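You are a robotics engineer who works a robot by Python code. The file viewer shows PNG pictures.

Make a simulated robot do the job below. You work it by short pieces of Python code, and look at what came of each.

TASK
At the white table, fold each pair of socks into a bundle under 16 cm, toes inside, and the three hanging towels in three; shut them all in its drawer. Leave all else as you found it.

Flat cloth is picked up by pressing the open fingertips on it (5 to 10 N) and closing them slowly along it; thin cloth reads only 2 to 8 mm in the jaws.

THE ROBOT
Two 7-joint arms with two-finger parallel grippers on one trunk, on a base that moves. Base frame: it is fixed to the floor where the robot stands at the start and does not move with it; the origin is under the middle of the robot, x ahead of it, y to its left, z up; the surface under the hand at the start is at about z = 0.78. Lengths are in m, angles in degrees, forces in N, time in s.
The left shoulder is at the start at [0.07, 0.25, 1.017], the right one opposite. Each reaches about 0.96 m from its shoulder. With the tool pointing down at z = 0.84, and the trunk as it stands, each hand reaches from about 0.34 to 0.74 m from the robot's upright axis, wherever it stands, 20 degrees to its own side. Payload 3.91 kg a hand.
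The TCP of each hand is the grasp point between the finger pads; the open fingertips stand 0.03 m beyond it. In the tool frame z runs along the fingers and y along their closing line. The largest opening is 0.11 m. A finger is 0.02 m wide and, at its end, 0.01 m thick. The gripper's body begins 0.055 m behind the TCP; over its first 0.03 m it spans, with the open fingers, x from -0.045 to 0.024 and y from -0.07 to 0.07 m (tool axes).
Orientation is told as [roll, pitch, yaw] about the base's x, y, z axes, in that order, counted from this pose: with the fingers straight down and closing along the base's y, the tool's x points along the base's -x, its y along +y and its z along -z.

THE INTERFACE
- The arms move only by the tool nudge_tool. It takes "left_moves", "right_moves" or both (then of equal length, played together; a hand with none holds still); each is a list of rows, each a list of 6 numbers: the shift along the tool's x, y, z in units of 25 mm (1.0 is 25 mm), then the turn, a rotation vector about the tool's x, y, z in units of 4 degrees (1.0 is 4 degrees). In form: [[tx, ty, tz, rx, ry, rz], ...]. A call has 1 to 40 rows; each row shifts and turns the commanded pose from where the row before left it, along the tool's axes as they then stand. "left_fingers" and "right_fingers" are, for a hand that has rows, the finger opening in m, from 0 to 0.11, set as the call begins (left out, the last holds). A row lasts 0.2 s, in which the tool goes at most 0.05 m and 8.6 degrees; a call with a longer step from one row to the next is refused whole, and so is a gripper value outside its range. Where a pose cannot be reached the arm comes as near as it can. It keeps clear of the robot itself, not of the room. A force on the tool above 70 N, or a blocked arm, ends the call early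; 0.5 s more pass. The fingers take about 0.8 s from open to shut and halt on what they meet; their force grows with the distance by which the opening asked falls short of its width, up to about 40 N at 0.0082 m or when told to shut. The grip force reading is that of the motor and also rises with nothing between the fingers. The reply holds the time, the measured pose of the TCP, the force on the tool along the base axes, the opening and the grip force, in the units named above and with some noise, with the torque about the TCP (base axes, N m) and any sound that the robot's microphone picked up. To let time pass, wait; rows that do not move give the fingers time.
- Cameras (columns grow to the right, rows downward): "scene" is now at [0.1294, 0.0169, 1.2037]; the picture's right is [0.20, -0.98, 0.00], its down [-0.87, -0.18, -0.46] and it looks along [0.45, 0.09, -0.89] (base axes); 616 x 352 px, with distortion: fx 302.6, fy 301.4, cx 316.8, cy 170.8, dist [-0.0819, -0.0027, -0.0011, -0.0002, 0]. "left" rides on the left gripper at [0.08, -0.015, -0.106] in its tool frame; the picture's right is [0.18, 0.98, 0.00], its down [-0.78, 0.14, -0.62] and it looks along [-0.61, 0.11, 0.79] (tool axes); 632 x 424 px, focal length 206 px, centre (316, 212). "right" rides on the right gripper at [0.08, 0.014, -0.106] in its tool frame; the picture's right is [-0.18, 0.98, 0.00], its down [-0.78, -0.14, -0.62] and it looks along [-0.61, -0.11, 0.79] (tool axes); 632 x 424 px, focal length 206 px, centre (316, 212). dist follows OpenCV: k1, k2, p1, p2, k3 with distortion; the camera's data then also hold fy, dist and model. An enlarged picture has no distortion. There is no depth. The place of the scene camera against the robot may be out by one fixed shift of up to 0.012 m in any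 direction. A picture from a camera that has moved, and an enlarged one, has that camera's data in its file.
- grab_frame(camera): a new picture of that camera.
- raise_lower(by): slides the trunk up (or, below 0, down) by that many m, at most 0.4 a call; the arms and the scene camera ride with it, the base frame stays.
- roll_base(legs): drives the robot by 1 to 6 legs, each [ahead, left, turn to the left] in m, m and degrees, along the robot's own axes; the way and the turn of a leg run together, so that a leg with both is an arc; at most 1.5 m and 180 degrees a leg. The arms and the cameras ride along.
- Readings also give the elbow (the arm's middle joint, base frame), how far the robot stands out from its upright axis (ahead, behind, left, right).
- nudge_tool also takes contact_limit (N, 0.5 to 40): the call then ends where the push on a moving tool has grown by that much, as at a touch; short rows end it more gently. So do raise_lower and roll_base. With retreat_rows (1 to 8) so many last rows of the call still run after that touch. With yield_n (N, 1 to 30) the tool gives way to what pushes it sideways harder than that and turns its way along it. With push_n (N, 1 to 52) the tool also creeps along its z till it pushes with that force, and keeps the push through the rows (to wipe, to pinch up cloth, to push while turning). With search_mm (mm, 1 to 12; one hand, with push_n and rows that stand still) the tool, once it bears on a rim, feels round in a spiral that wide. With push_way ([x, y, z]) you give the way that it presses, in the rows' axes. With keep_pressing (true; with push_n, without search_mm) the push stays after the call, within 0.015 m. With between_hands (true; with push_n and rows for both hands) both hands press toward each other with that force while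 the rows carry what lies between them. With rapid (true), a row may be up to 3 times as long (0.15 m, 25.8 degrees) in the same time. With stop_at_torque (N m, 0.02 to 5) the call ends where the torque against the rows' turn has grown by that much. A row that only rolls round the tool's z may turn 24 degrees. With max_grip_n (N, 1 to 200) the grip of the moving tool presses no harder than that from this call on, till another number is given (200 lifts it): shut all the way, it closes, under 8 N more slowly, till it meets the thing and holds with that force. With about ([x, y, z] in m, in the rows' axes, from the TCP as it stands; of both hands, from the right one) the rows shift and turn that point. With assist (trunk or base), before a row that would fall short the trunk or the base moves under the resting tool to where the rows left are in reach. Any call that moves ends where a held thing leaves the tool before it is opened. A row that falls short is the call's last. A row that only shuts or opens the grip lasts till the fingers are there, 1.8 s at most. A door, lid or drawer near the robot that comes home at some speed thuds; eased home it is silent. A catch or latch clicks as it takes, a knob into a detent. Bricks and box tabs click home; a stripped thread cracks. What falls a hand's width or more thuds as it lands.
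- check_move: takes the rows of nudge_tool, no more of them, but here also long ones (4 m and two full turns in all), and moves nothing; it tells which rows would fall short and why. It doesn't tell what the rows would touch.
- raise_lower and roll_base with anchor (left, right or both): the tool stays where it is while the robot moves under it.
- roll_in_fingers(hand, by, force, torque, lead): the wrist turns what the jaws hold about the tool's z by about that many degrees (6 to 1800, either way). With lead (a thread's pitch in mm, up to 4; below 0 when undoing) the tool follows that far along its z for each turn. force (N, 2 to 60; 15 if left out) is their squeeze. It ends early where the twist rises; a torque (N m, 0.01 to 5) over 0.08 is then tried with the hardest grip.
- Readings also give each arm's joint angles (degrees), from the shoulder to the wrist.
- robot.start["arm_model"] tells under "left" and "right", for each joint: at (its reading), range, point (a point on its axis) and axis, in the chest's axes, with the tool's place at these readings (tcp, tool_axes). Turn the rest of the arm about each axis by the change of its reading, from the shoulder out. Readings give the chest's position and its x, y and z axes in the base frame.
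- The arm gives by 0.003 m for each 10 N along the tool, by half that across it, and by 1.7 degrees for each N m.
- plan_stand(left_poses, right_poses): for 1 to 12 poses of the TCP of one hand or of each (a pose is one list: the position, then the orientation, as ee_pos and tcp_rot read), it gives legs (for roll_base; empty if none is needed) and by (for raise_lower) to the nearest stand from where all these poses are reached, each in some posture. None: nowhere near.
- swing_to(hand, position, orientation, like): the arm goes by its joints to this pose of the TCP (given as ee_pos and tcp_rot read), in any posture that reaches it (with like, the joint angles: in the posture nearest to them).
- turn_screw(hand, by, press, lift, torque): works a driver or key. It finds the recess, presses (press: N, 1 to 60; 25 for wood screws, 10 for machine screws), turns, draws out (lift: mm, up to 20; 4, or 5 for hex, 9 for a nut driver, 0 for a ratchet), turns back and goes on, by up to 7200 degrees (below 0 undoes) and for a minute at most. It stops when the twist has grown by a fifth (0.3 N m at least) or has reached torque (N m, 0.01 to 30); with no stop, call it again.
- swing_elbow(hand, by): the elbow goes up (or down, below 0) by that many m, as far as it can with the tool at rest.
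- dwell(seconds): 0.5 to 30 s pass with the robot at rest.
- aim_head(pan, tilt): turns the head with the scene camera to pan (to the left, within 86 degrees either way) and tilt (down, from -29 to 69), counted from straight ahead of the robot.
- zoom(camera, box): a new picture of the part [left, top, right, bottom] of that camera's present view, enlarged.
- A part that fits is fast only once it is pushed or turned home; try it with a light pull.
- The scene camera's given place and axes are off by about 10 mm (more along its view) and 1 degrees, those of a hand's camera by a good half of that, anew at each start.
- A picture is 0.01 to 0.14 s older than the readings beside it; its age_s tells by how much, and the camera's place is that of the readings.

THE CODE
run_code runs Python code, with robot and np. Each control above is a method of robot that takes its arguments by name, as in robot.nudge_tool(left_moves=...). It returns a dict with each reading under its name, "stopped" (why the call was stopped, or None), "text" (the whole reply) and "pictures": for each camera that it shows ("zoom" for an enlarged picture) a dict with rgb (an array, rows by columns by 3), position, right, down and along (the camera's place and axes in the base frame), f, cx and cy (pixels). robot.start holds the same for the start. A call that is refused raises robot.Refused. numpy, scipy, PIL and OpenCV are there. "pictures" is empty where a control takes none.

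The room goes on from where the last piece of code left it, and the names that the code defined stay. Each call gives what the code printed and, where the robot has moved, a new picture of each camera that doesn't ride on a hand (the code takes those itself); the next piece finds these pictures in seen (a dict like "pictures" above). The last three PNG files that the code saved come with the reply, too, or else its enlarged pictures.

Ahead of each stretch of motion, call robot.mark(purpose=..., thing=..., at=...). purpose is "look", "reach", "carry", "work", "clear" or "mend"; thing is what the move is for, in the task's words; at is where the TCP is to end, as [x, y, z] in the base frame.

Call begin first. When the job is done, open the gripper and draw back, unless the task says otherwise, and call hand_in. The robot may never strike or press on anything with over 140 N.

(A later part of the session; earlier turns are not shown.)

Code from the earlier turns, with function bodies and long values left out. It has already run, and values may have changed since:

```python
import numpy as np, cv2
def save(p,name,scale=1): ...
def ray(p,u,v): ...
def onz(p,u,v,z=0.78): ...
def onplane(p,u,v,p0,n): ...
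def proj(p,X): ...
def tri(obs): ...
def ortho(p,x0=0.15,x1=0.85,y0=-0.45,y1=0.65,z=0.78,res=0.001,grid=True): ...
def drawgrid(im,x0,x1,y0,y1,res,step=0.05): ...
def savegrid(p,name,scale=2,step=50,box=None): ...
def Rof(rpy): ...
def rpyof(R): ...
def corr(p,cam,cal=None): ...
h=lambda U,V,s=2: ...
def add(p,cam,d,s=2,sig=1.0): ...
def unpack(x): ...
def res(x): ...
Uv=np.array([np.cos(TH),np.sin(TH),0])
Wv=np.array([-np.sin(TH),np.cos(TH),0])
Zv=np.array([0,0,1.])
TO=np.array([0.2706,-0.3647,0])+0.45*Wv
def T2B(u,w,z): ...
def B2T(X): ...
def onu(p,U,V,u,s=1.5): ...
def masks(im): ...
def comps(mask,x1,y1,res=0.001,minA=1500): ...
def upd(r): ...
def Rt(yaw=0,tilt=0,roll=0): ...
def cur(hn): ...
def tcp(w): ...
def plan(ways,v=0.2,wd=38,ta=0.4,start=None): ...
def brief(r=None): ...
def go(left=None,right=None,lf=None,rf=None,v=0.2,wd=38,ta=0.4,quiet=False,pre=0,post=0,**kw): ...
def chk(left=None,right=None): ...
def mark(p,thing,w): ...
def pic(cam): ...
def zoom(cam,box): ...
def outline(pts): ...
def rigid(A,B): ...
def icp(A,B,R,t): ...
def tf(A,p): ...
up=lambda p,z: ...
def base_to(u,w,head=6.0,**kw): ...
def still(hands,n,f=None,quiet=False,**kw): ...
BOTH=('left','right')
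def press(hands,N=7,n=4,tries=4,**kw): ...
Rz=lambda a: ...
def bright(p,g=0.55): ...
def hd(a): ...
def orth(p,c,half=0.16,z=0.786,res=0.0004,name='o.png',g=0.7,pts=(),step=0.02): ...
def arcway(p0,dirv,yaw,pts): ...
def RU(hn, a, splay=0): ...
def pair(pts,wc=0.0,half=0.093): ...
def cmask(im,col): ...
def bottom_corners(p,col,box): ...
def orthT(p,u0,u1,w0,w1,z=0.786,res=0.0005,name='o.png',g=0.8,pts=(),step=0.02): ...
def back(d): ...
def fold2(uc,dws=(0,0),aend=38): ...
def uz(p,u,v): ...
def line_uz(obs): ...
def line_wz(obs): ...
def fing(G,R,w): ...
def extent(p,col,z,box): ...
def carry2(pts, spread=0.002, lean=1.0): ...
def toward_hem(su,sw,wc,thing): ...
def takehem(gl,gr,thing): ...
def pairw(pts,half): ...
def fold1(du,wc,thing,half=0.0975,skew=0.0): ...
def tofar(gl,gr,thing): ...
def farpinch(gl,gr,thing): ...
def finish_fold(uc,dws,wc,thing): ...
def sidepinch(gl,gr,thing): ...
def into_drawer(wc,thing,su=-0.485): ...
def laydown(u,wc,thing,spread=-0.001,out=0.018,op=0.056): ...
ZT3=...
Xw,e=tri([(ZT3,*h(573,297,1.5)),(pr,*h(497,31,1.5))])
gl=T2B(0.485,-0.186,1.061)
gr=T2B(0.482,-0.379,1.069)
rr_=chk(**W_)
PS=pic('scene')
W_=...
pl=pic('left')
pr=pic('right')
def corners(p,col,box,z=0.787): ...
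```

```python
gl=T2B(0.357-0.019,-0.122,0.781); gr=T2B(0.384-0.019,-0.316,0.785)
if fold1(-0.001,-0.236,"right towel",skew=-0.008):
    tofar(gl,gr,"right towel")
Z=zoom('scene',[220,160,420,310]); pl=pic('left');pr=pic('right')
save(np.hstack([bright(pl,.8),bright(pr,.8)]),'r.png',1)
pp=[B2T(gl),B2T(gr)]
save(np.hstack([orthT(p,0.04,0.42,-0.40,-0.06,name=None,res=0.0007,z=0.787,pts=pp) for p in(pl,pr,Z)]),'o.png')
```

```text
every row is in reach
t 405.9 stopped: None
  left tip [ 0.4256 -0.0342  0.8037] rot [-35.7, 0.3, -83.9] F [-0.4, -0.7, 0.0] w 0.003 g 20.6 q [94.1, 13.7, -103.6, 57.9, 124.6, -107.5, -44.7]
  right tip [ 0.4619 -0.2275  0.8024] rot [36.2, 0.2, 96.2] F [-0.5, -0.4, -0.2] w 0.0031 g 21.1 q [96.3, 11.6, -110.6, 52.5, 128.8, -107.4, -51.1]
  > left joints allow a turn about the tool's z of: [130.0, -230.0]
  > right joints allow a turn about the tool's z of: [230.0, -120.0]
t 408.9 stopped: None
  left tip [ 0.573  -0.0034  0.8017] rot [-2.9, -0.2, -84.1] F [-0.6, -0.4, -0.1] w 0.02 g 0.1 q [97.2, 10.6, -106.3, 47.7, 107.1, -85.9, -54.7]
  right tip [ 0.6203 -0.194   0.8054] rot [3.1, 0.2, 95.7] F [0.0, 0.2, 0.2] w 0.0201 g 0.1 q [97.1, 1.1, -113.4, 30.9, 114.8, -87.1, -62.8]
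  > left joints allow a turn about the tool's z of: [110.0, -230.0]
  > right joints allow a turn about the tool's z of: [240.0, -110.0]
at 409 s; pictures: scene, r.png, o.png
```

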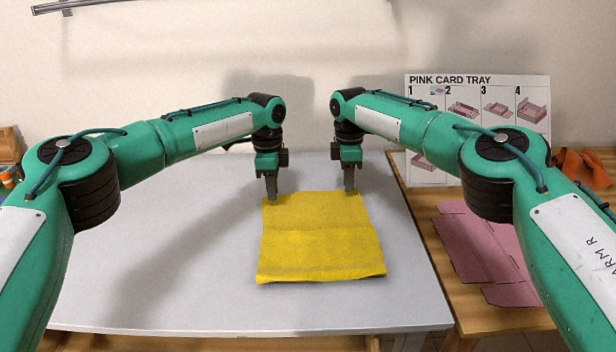

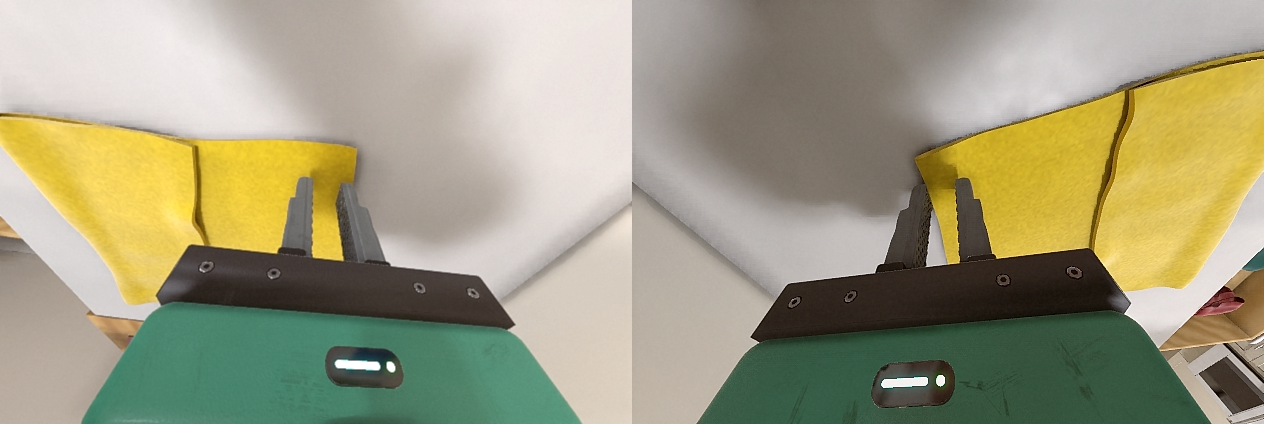

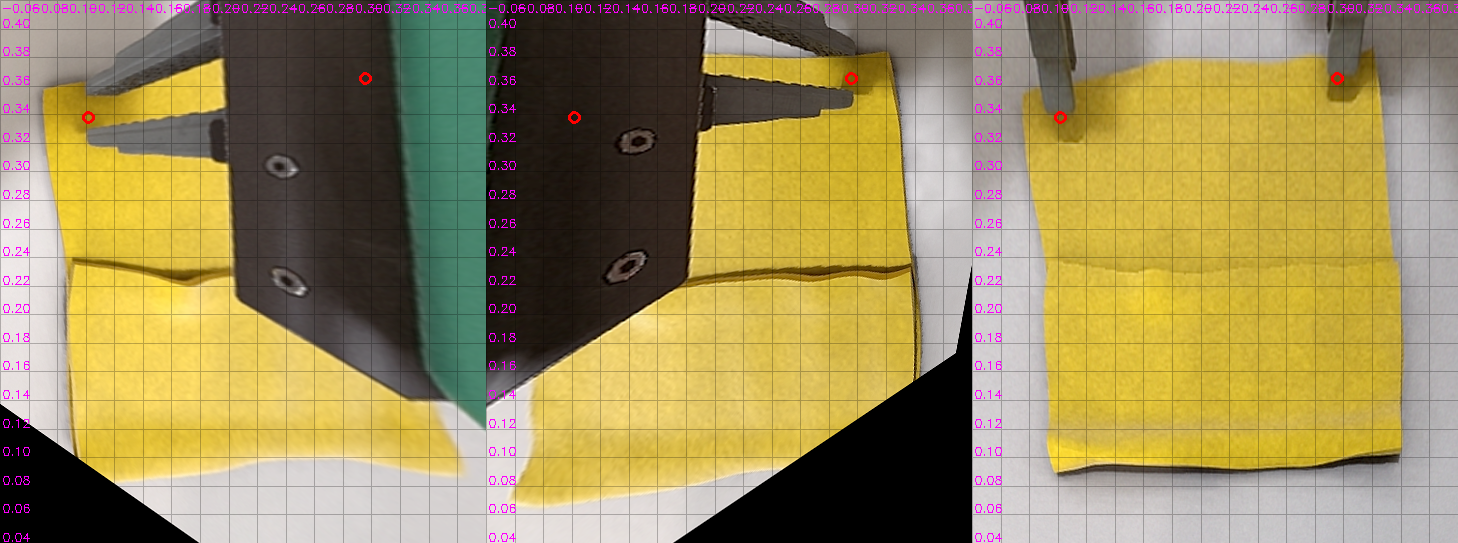

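```python
gl=T2B(0.343,-0.121,0.780); gr=T2B(0.364,-0.316,0.785)
farpinch(gl,gr,"right towel")
Z=zoom('scene',[220,160,420,310]); orthT(Z,0.04,0.42,-0.40,-0.06,z=0.789,pts=[B2T(cur(k)[0]) for k in BOTH]);
```

```text
t 411.9 stopped: None
  left tip [ 0.5771 -0.0026  0.7821] rot [-2.6, -0.3, -84.1] F [0.7, 0.3, 7.1] w 0.0441 g 0.1 q [95.2, 10.0, -106.1, 46.0, 105.9, -84.6, -55.6]
  right tip [ 0.6177 -0.1938  0.7858] rot [3.0, -0.3, 96.0] F [2.6, -0.3, 7.7] w 0.044 g 0.1 q [95.6, 1.8, -112.8, 32.4, 113.8, -85.2, -62.4]
  > left joints allow a turn about the tool's z of: [110.0, -230.0]
  > right joints allow a turn about the tool's z of: [240.0, -110.0]
t 415.0 stopped: None
  left tip [ 0.5773 -0.0028  0.7815] rot [-3.0, 0.2, -83.8] F [-0.1, -0.2, 7.9] w 0.0047 g 20.9 q [95.0, 9.4, -106.0, 45.1, 105.7, -85.4, -55.6]
  right tip [ 0.6173 -0.1932  0.787 ] rot [2.9, -0.2, 96.1] F [-0.8, 0.0, 5.9] w 0.0033 g 21.2 q [95.6, 1.8, -112.5, 32.3, 113.4, -85.5, -62.4]
  > left joints allow a turn about the tool's z of: [110.0, -230.0]
  > right joints allow a turn about the tool's z of: [240.0, -110.0]
at 415 s; pictures: scene, r.png, o.png
```

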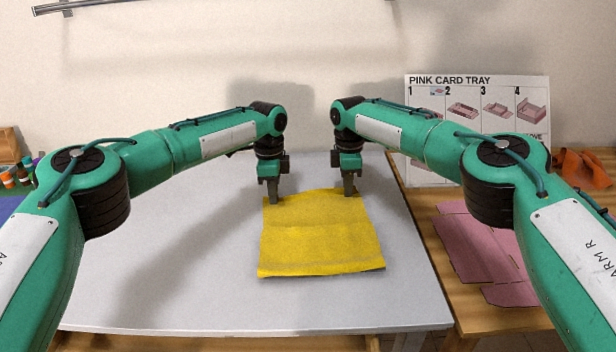

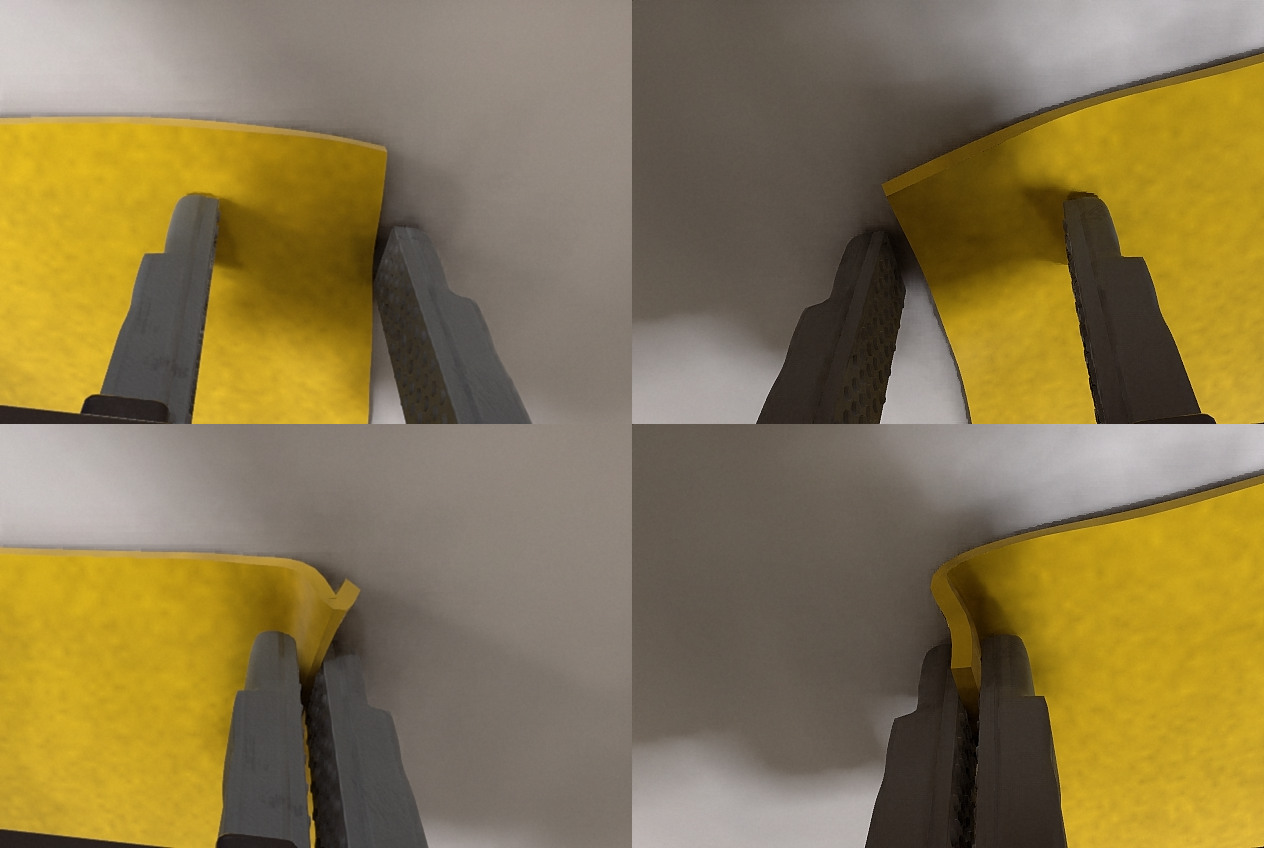

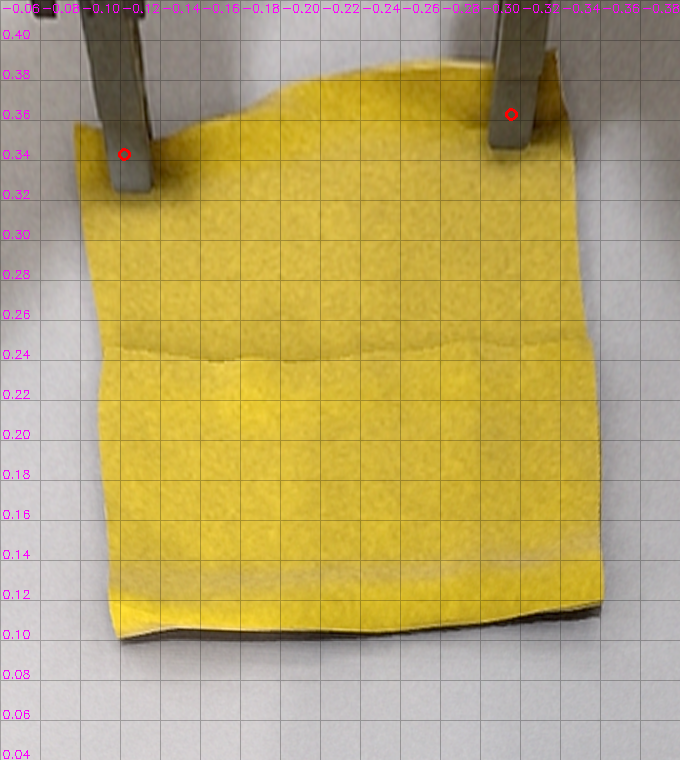

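```python
_f2=fold2
def fold2(uc,dws=(0,0),aend=38):
    return {'left':_f2(uc-0.0045,dws,aend)['left'],'right':_f2(uc+0.0045,dws,aend)['right']}
finish_fold(0.2515,(-0.016,-0.018),-0.237,"right towel")
pl=pic('left');pr=pic('right'); Z=zoom('scene',[220,190,420,320]); save(bright(Z,.8),'s.png',1.5)
save(np.hstack([orthT(p,0.06,0.30,-0.40,-0.07,name=None,res=0.0005,z=0.792) for p in(pl,pr)]),'o.png')
```

```text
every row is in reach
t 419.1 stopped: None
  left tip [ 0.4011 -0.035   0.8013] rot [38.0, -0.2, -84.2] F [-0.3, -1.2, 0.0] w 0.0045 g 20.4 q [107.6, 29.9, -116.1, 120.2, 54.1, -70.1, 11.2]
  right tip [ 0.4207 -0.2329  0.8041] rot [-37.9, -0.1, 96.1] F [1.0, 2.4, 0.2] w 0.0031 g 20.9 q [116.4, 27.9, -126.0, 121.2, 56.1, -62.0, 15.2]
  > left joints allow a turn about the tool's z of: [200.0, -250.0]
  > right joints allow a turn about the tool's z of: [250.0, -200.0]
t 424.6 stopped: None
  left tip [ 0.4192 -0.0273  0.8252] rot [-5.8, 0.0, 6.0] F [-0.6, -0.6, -0.2] w 0.0575 g 0.0 q [103.4, 30.1, -104.1, 93.7, 103.8, -76.9, 61.2]
  right tip [ 0.4421 -0.2396  0.8278] rot [5.9, -0.2, 6.0] F [-0.1, 0.4, 0.8] w 0.0581 g 0.1 q [112.8, 29.0, -117.3, 94.2, 112.4, -68.6, 56.4]
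  > left joints allow a turn about the tool's z of: [230.0, -130.0]
  > right joints allow a turn about the tool's z of: [130.0, -230.0]
at 425 s; pictures: scene, l.png, s.png, o.png
```

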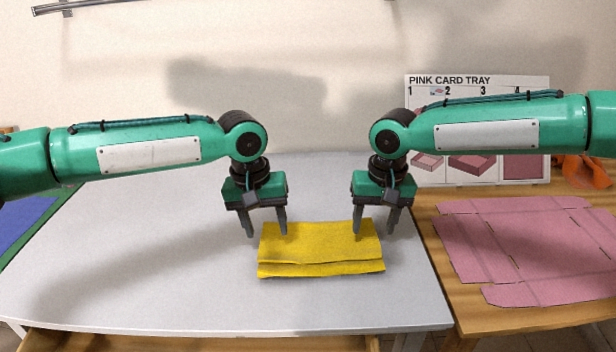

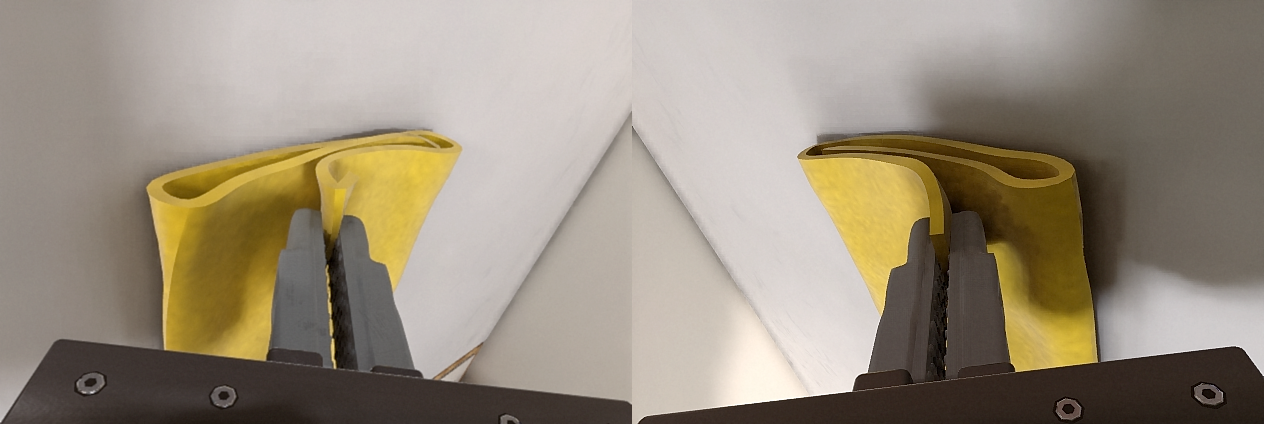

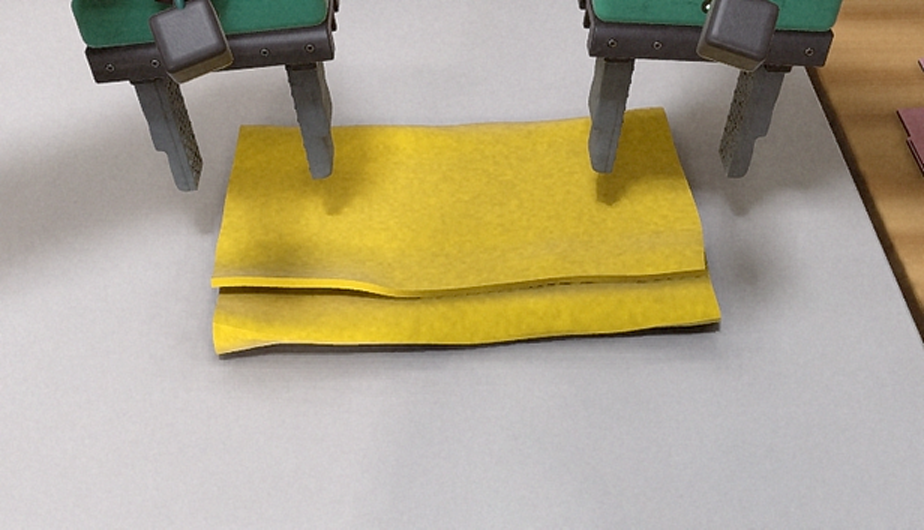

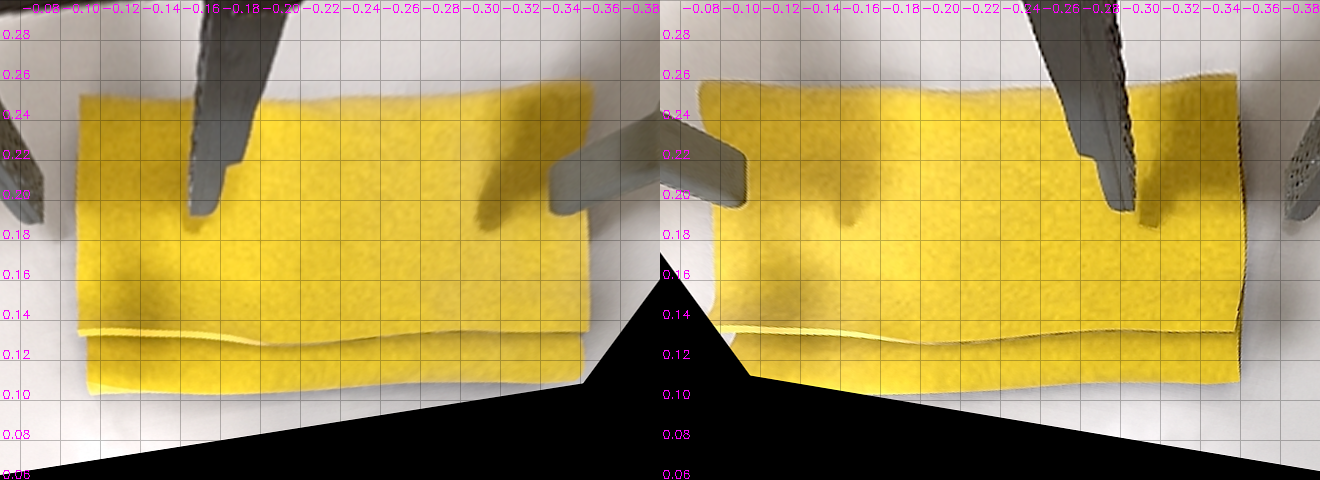

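```python
gl=T2B(0.180,-0.133,0.780); gr=T2B(0.184,-0.337,0.785)
sidepinch(gl,gr,"folded right towel")
Z=zoom('scene',[220,190,420,320]); save(bright(Z,.8),'s.png',1.5)
```

```text
t 428.3 stopped: None
  left tip [ 0.417  -0.0316  0.7836] rot [-6.4, -0.2, 5.9] F [-0.9, 1.3, 6.9] w 0.0574 g 0.0 q [100.5, 29.7, -106.2, 94.3, 101.1, -72.8, 61.9]
  right tip [ 0.4413 -0.2319  0.7905] rot [6.1, 0.1, 6.0] F [0.8, -1.0, 5.3] w 0.058 g 0.0 q [109.7, 27.7, -118.6, 93.7, 110.6, -65.4, 57.0]
  > left joints allow a turn about the tool's z of: [230.0, -110.0]
  > right joints allow a turn about the tool's z of: [130.0, -230.0]
t 431.2 stopped: None
  left tip [ 0.4184 -0.0537  0.7861] rot [-6.1, -0.4, 6.0] F [-1.6, 0.4, 8.1] w 0.0138 g 17.4 q [100.3, 27.0, -105.5, 93.2, 100.9, -73.1, 63.8]
  right tip [ 0.4391 -0.2096  0.7918] rot [6.3, -0.2, 6.0] F [0.7, 1.3, 6.5] w 0.0138 g 15.0 q [109.2, 25.3, -117.6, 92.8, 110.4, -65.3, 58.8]
  > left joints allow a turn about the tool's z of: [230.0, -110.0]
  > right joints allow a turn about the tool's z of: [130.0, -230.0]
at 431 s; pictures: scene, r.png, s.png
```

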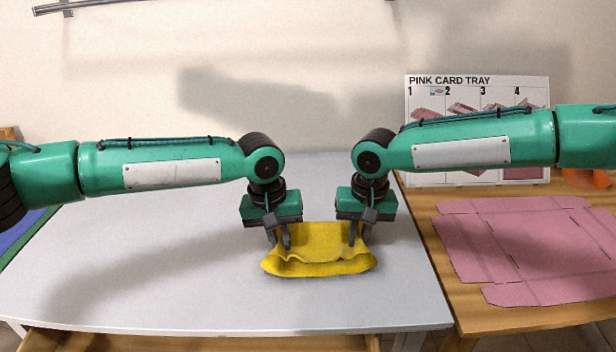

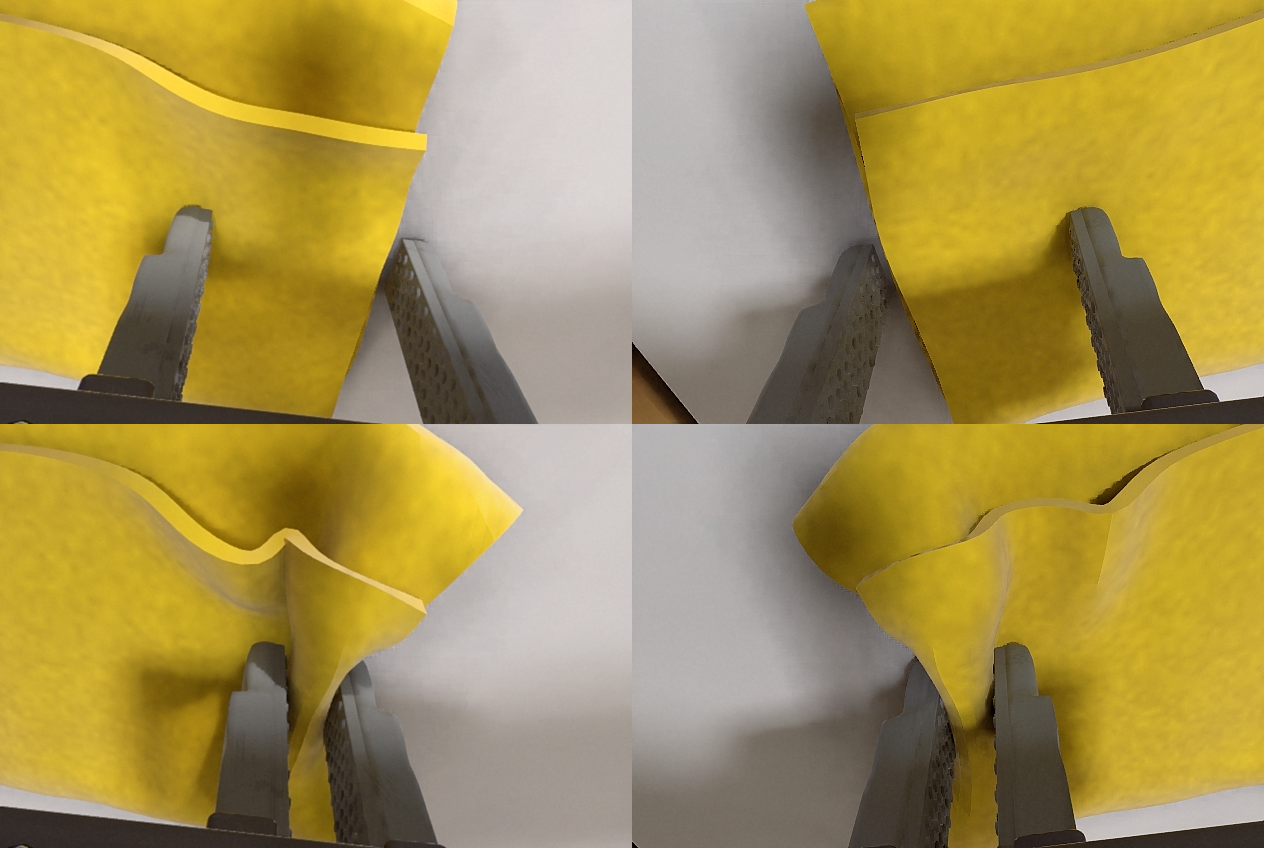

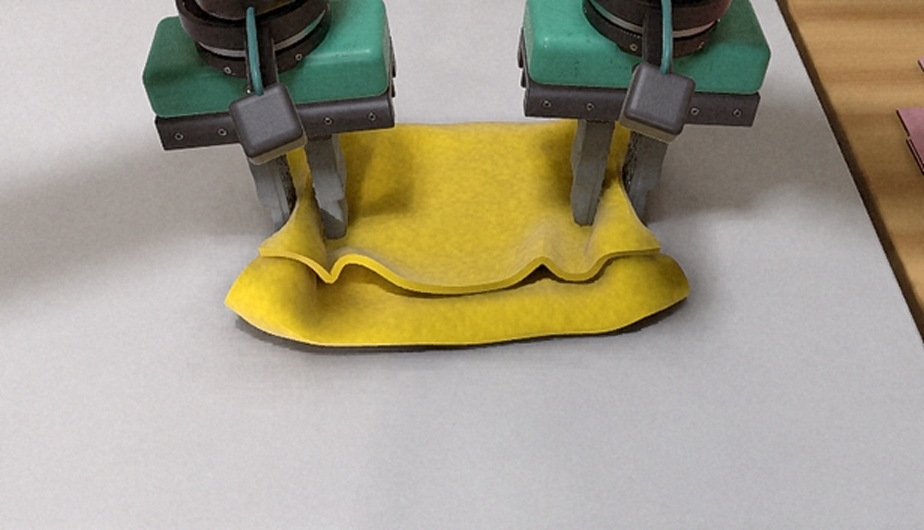

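```python
into_drawer(-0.146,"folded right towel")
```

```text
base [-0.4853 -0.1379] 5.8 None
[ 0.0787 -0.1465  0.8371]
every row is in reach
t 439.2 stopped: None
  left tip [0.1533 0.009  0.7022] rot [-4.2, -0.2, 6.0] F [-0.5, -0.7, -0.4] w 0.012 g 18.2 q [97.7, 30.2, -114.4, 126.8, 81.9, -65.5, 97.1]
  right tip [ 0.173  -0.1497  0.7067] rot [4.2, 0.0, 6.2] F [-0.2, 0.4, -0.5] w 0.0129 g 17.6 q [110.5, 26.1, -127.9, 127.2, 87.6, -52.4, 95.4]
  > left joints allow a turn about the tool's z of: [270.0, -80.0]
  > right joints allow a turn about the tool's z of: [70.0, -260.0]
at 439 s; pictures: scene, r.png, s.png
```

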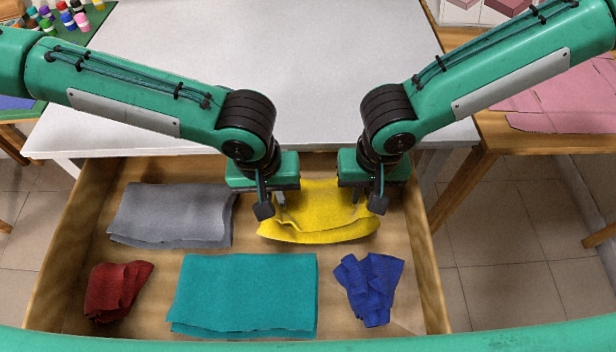

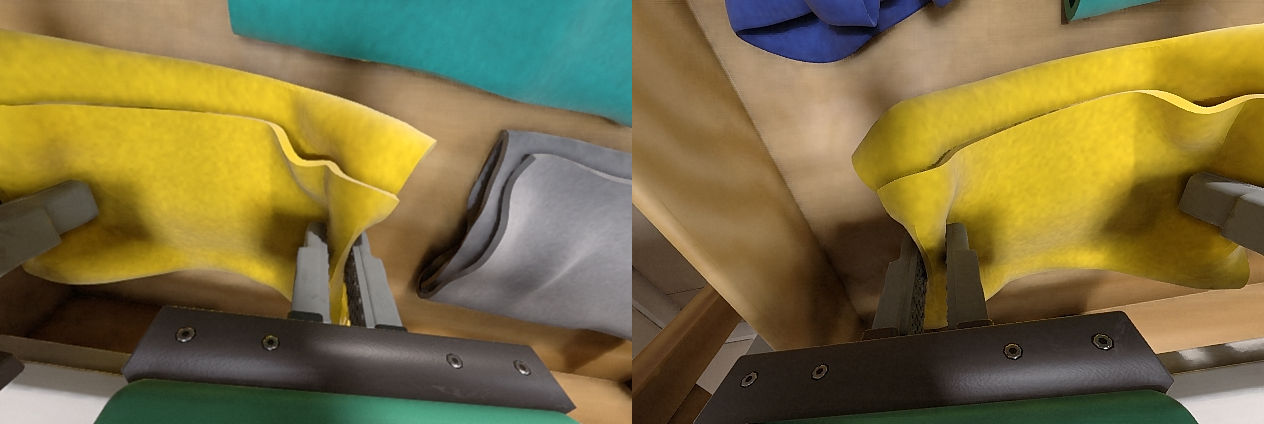

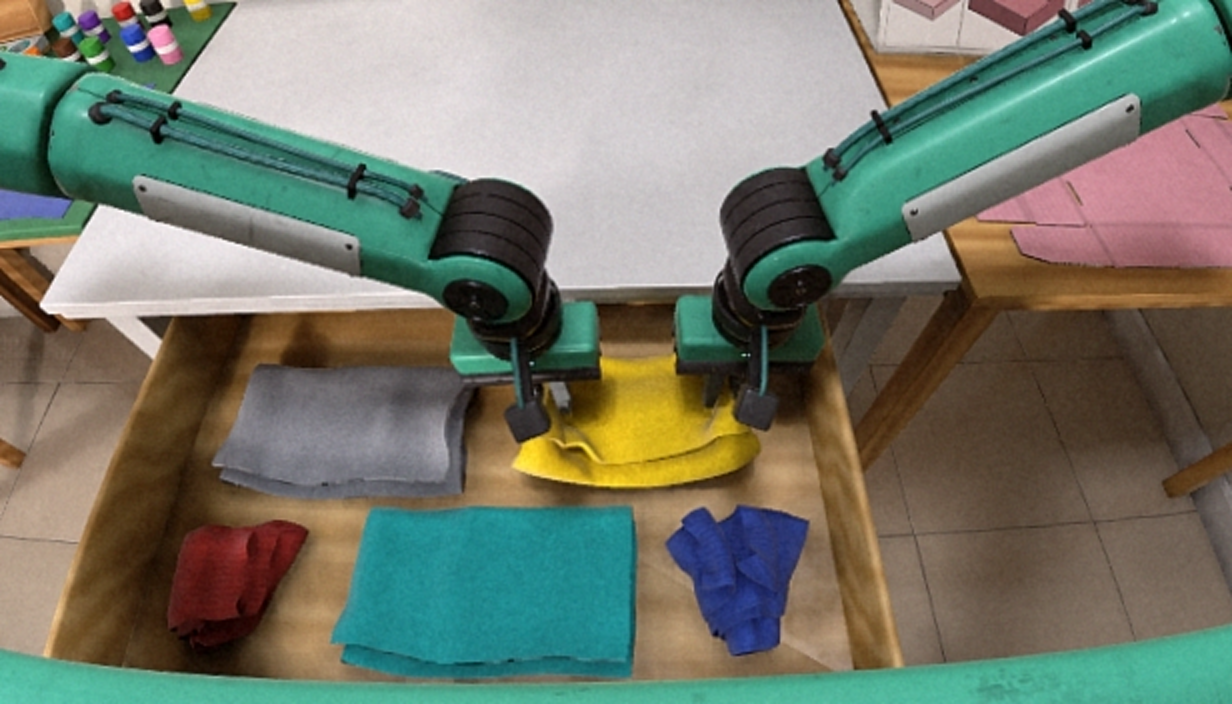

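```python
laydown(-0.072,-0.146,"folded right towel",spread=0.0015)
Z=zoom('scene',[60,150,440,345]); save(bright(Z,.8),'s.png',2)
pl=pic('left'); save(bright(pl,.8),'l.png',1.5)
```

```text
t 441.8 stopped: None
  left tip [0.1567 0.0115 0.6661] rot [-2.7, 0.1, 6.0] F [-0.9, -0.2, 2.0] w 0.0119 g 18.1 q [94.3, 28.7, -116.7, 124.1, 78.4, -64.9, 97.1]
  right tip [ 0.1773 -0.1505  0.6687] rot [2.9, -0.2, 6.0] F [-0.3, -0.3, 0.8] w 0.0124 g 19.1 q [104.1, 25.7, -127.3, 124.7, 81.8, -54.5, 97.1]
  > left joints allow a turn about the tool's z of: [270.0, -80.0]
  > right joints allow a turn about the tool's z of: [80.0, -270.0]
t 445.5 stopped: None
  left tip [0.1551 0.0293 0.7703] rot [0.0, 0.1, 6.0] F [-0.5, -0.5, -0.2] w 0.056 g 0.0 q [105.9, 32.1, -110.9, 128.1, 93.2, -72.2, 93.4]
  right tip [ 0.1795 -0.1681  0.7745] rot [0.1, 0.0, 5.6] F [0.0, 0.1, 0.3] w 0.0564 g 0.1 q [112.8, 31.8, -117.9, 128.4, 96.2, -66.3, 90.7]
  > left joints allow a turn about the tool's z of: [260.0, -80.0]
  > right joints allow a turn about the tool's z of: [80.0, -260.0]
at 446 s; pictures: scene, r.png, s.png, l.png
```

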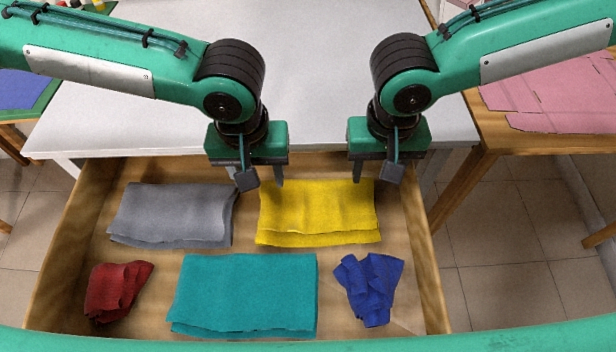

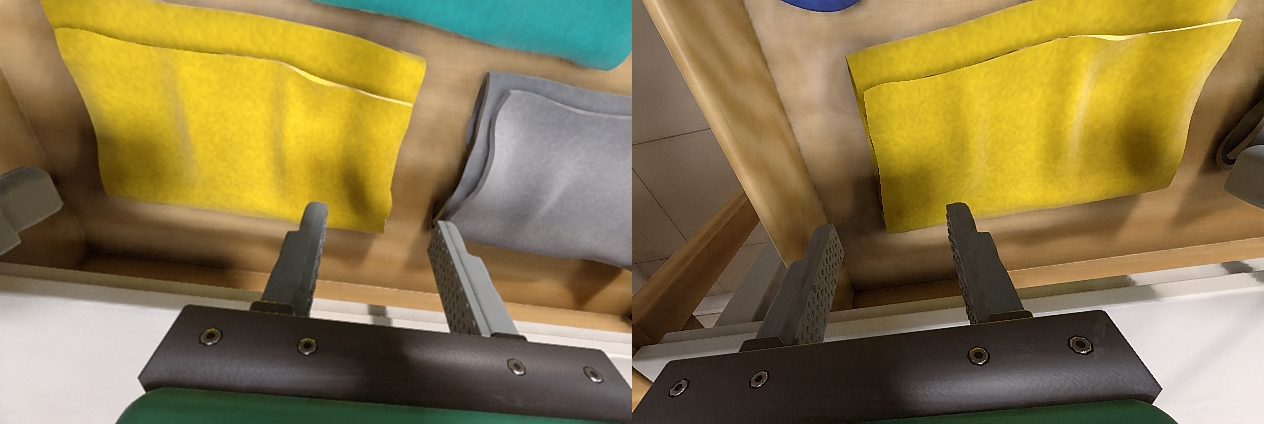

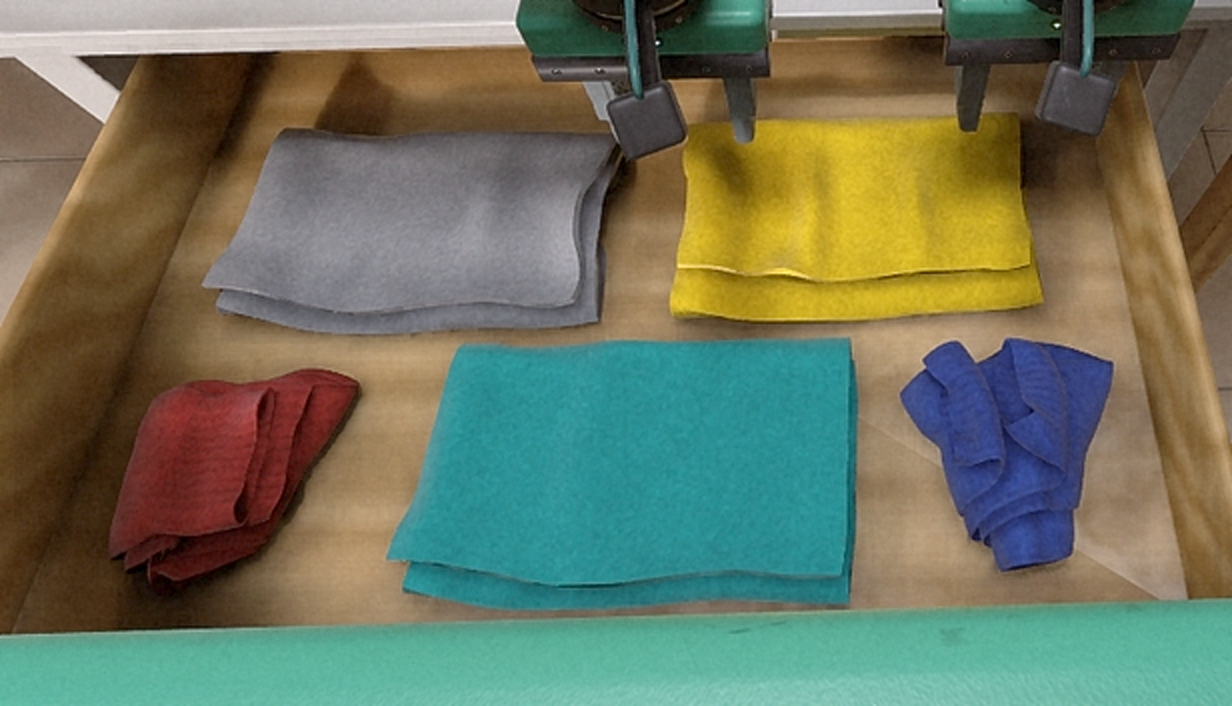

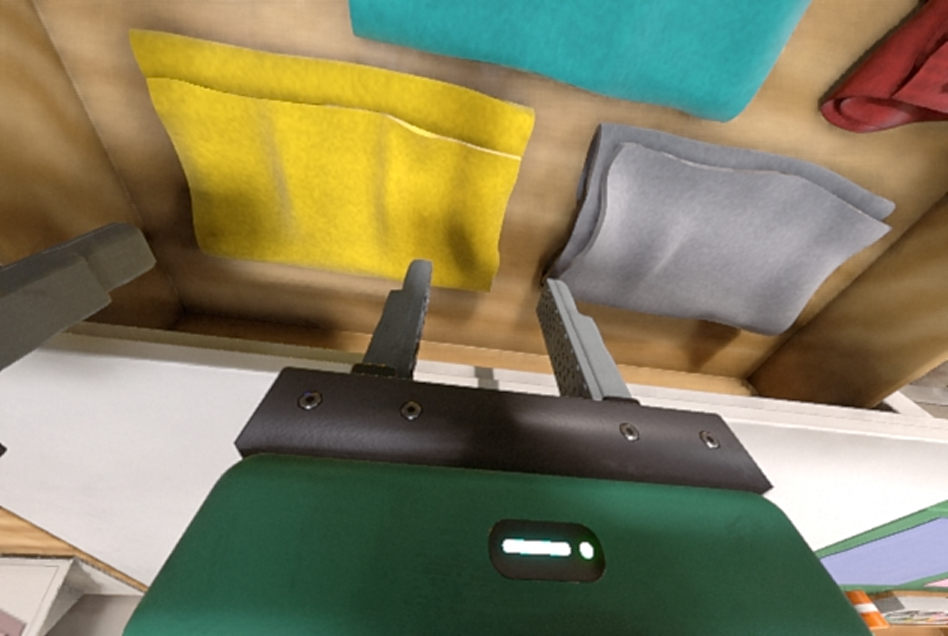

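```python
orthT(Z,-0.34,0.04,-0.33,0.33,z=0.67,res=0.0006)
extent(Z,'yellow',0.668,(-0.17,0.03,-0.31,0.0)); extent(Z,'teal',0.668,(-0.33,-0.14,-0.15,0.15))
Zr=zoom('scene',[70,245,170,335]); Zb=zoom('scene',[320,240,420,335])
extent(Zr,'red',0.68,(-0.33,-0.12,0.12,0.32)); extent(Zb,'blue',0.675,(-0.33,-0.12,-0.32,-0.12))
save(np.hstack([bright(Zr,.6),bright(Zb,.65)]),'s.png',1.1)
Zg=zoom('left',[330,60,480,220]); save(bright(Zg,.8),'l.png',1.5)
for nm,a_,b_ in (('grey top corner',(Z,*h(574,303)),(pl,*h(622,143,1.5))),('grey base corner',(Z,*h(598,321)),(pl,*h(599,125,1.5))),('grey edge mid',(Z,*h(576,205)),(pl,*h(600,215,1.5)))):
    Xw,e=tri([a_,b_]); print(nm,B2T(Xw),np.round(e,4))
```

```text
yellow rect [0.24  0.155] diam 0.274 u -0.155 0.0 w -0.262 -0.022
teal rect [0.257 0.144] diam 0.278 u -0.308 -0.162 w -0.141 0.118
red rect [0.11  0.119] diam 0.137 u -0.291 -0.178 w 0.154 0.272
blue rect [0.114 0.131] diam 0.135 u -0.296 -0.171 w -0.295 -0.167
grey top corner [-0.1408  0.0335  0.6798] [0.0008 0.0008]
grey base corner [-0.1468  0.0216  0.6625] [0.0003 0.0003]
grey edge mid [-0.1081  0.0158  0.7411] [0.005 0.005]
at 446 s; pictures: o.png, s.png, l.png
```

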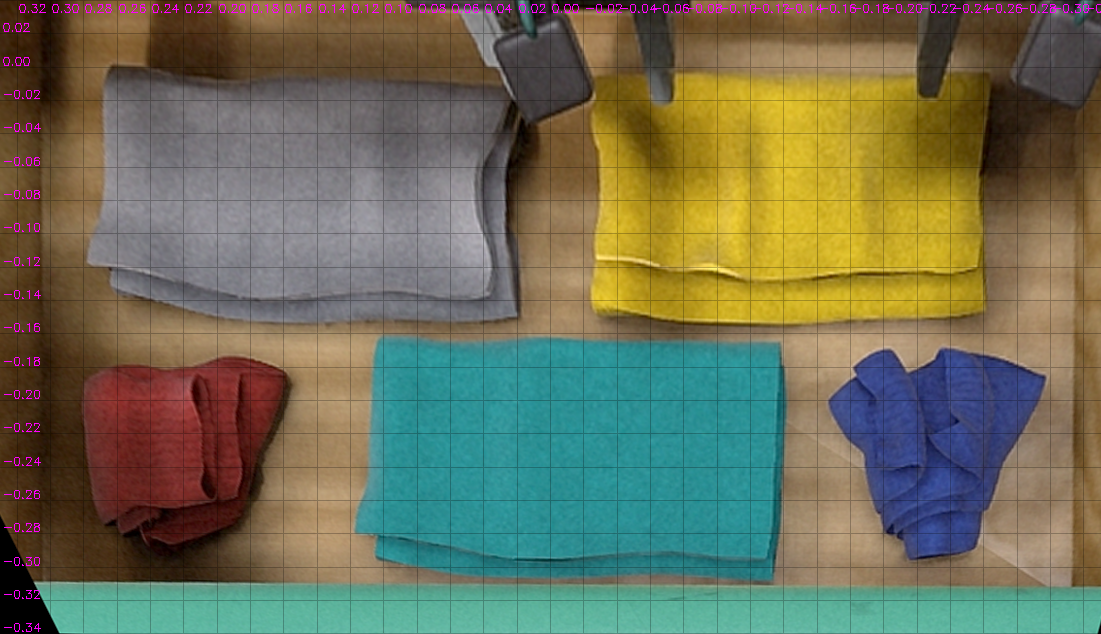

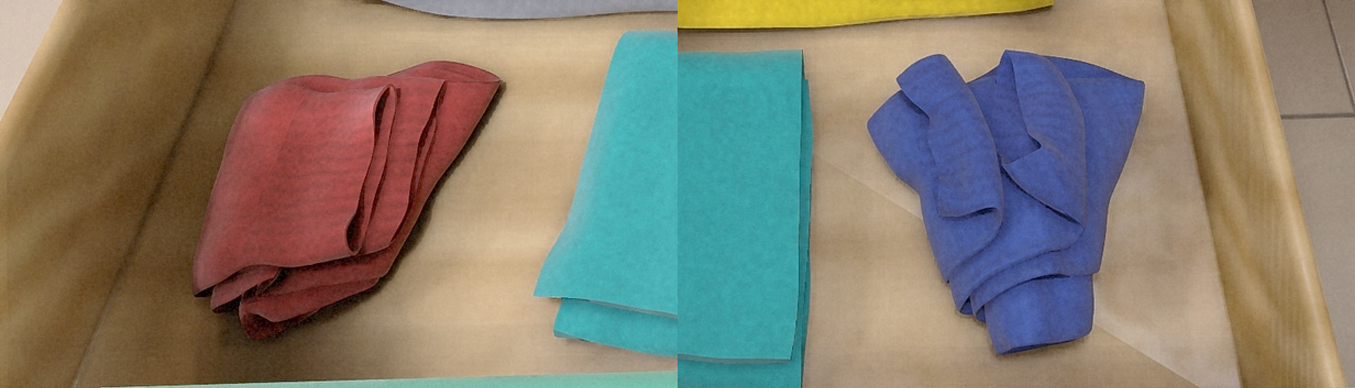

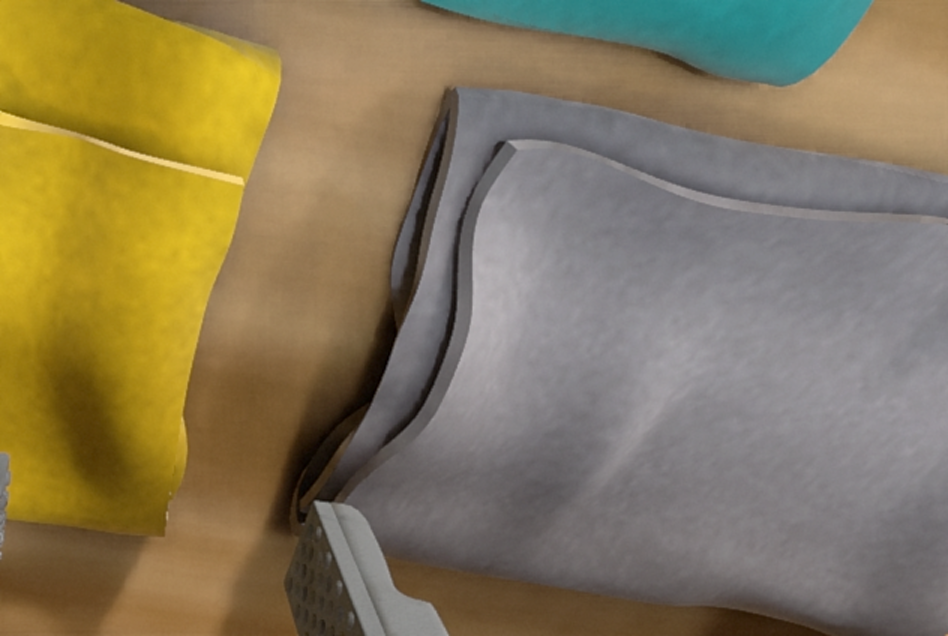

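```python
Zs=zoom('scene',[195,175,265,255]); save(bright(Zs,.8),'s.png',1.5)
edgeL=np.array([(516,148),(490,180),(476,215),(471,265),(470,330),(455,385),(425,428),(385,462),(345,500)],float)
edgeS=np.array([(574,303),(580,280),(577,245),(576,210),(586,185),(603,165)],float)
t=np.linspace(0,len(edgeL)-1,200); EL=np.stack([np.interp(t,np.arange(len(edgeL)),edgeL[:,k]) for k in(0,1)],1)
for q in edgeS:
    best=min(((tri([(Z,*h(*q)),(Zg,*h(*e_,1.5))])) for e_ in EL),key=lambda x:x[1][0]); print(B2T(best[0]),round(best[1][0],4))
```

```text
[-0.1397  0.035   0.6781] 0.0017
[-0.132   0.0267  0.6938] 0.0
[-0.1109  0.0302  0.6988] 0.0001
[-0.0934  0.0298  0.7123] 0.0
[-0.0768  0.0255  0.7138] 0.0
[-0.0682  0.0136  0.7236] 0.0
at 446 s; pictures: s.png
```

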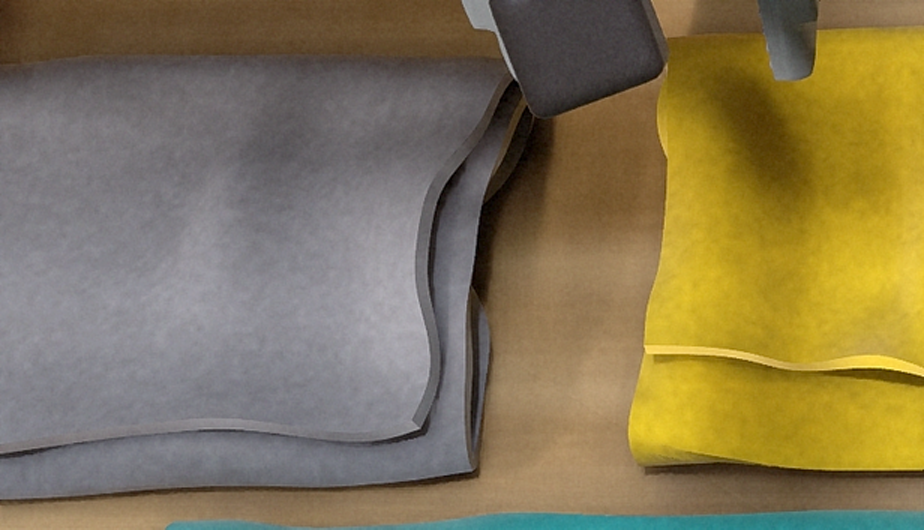

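```python
Pm=T2B(-0.074,0.218,0.664); Rm=Rt(6)
w=[(T2B(-0.076,0.10,0.755),Rm),(up(Pm,0.05),Rm),(up(Pm,0.012),Rm)]
rr_=chk(left=w+[(Pm,Rm),(Pm+0.027*Wv,Rm)])
mark("mend","folded left towel",(Pm+0.027*Wv,Rm))
r=go(left=w,v=0.18,quiet=True)
if press(('left',),N=4,n=3):
    p_,R_=cur('left')
    r=go(left=[(p_+0.027*Wv,R_)],v=0.04,ta=0.3,push_n=4)
    p_,R_=cur('left')
    r=go(left=[(p_+0.10*Zv-0.01*Uv,Rm)],v=0.15,quiet=True)
Zs=zoom('scene',[70,160,290,275]); save(bright(Zs,.8),'s.png',1.5)
pr=pic('right'); pl=pic('left'); save(np.hstack([bright(pl,.8),bright(pr,.8)]),'r.png',1)
```

```text
every row is in reach
t 452.3 stopped: None
  left tip [0.1271 0.2924 0.6638] rot [-0.1, -0.1, 5.9] F [-1.2, 0.1, 2.3] w 0.056 g 0.1 q [98.8, 74.0, -123.4, 127.6, 76.0, -68.7, 55.7]
  right tip [ 0.179  -0.1681  0.7739] rot [0.0, 0.1, 5.6] F [-0.2, 0.0, 0.1] w 0.0564 g 0.0 q [112.8, 31.9, -117.9, 128.3, 96.4, -66.4, 90.5]
  > left joints allow a turn about the tool's z of: [230.0, -110.0]
at 452 s; pictures: scene, s.png, r.png
```

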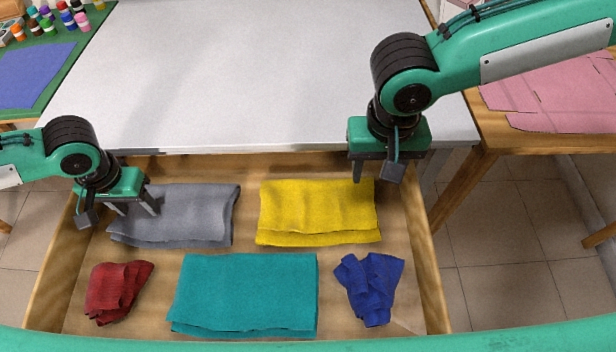

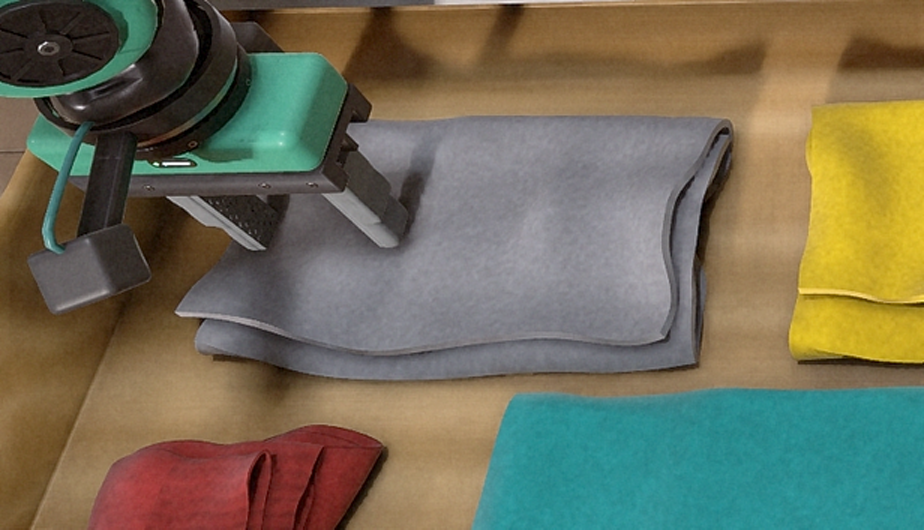

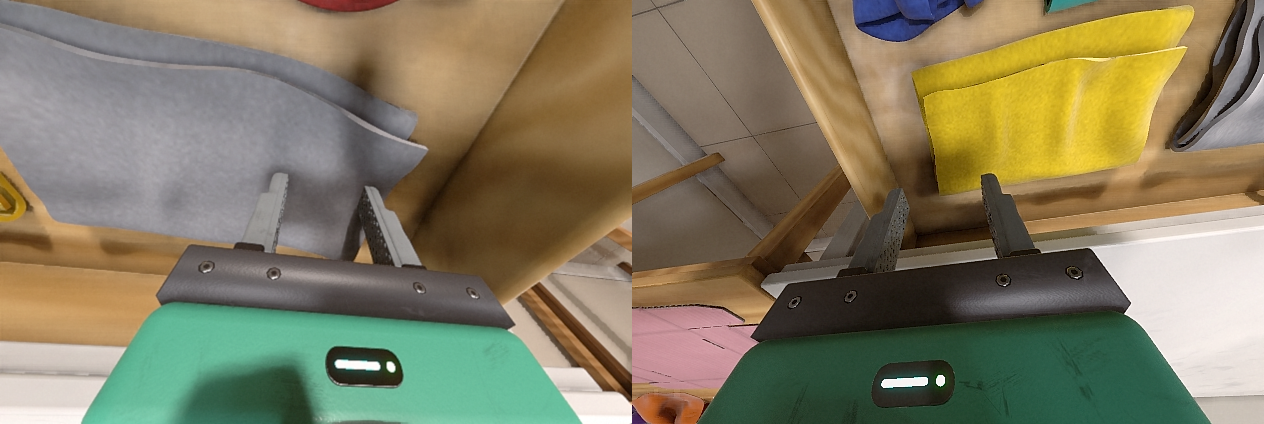

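```python
p_,R_=cur('left')
r=go(left=[(p_+0.028*Wv,R_)],v=0.04,ta=0.3,push_n=5,pre=2)
Zs=zoom('scene',[70,160,290,275]); save(bright(Zs,.8),'s.png',1.5)
Zd=zoom('right',[470,0,632,170]); save(bright(Zd,.7),'r.png',1.2)
```

```text
t 454.3 stopped: None
  left tip [0.124  0.319  0.6624] rot [-0.4, -0.2, 5.9] F [-0.1, -2.4, 4.6] w 0.056 g 0.1 q [98.7, 77.9, -123.0, 126.1, 76.4, -68.8, 50.3]
  right tip [ 0.1791 -0.1684  0.7739] rot [0.0, 0.1, 5.6] F [-0.1, 0.0, 0.0] w 0.0564 g 0.1 q [112.8, 31.9, -117.9, 128.3, 96.4, -66.4, 90.5]
  > left joints allow a turn about the tool's z of: [220.0, -120.0]
at 454 s; pictures: scene, s.png, r.png
```

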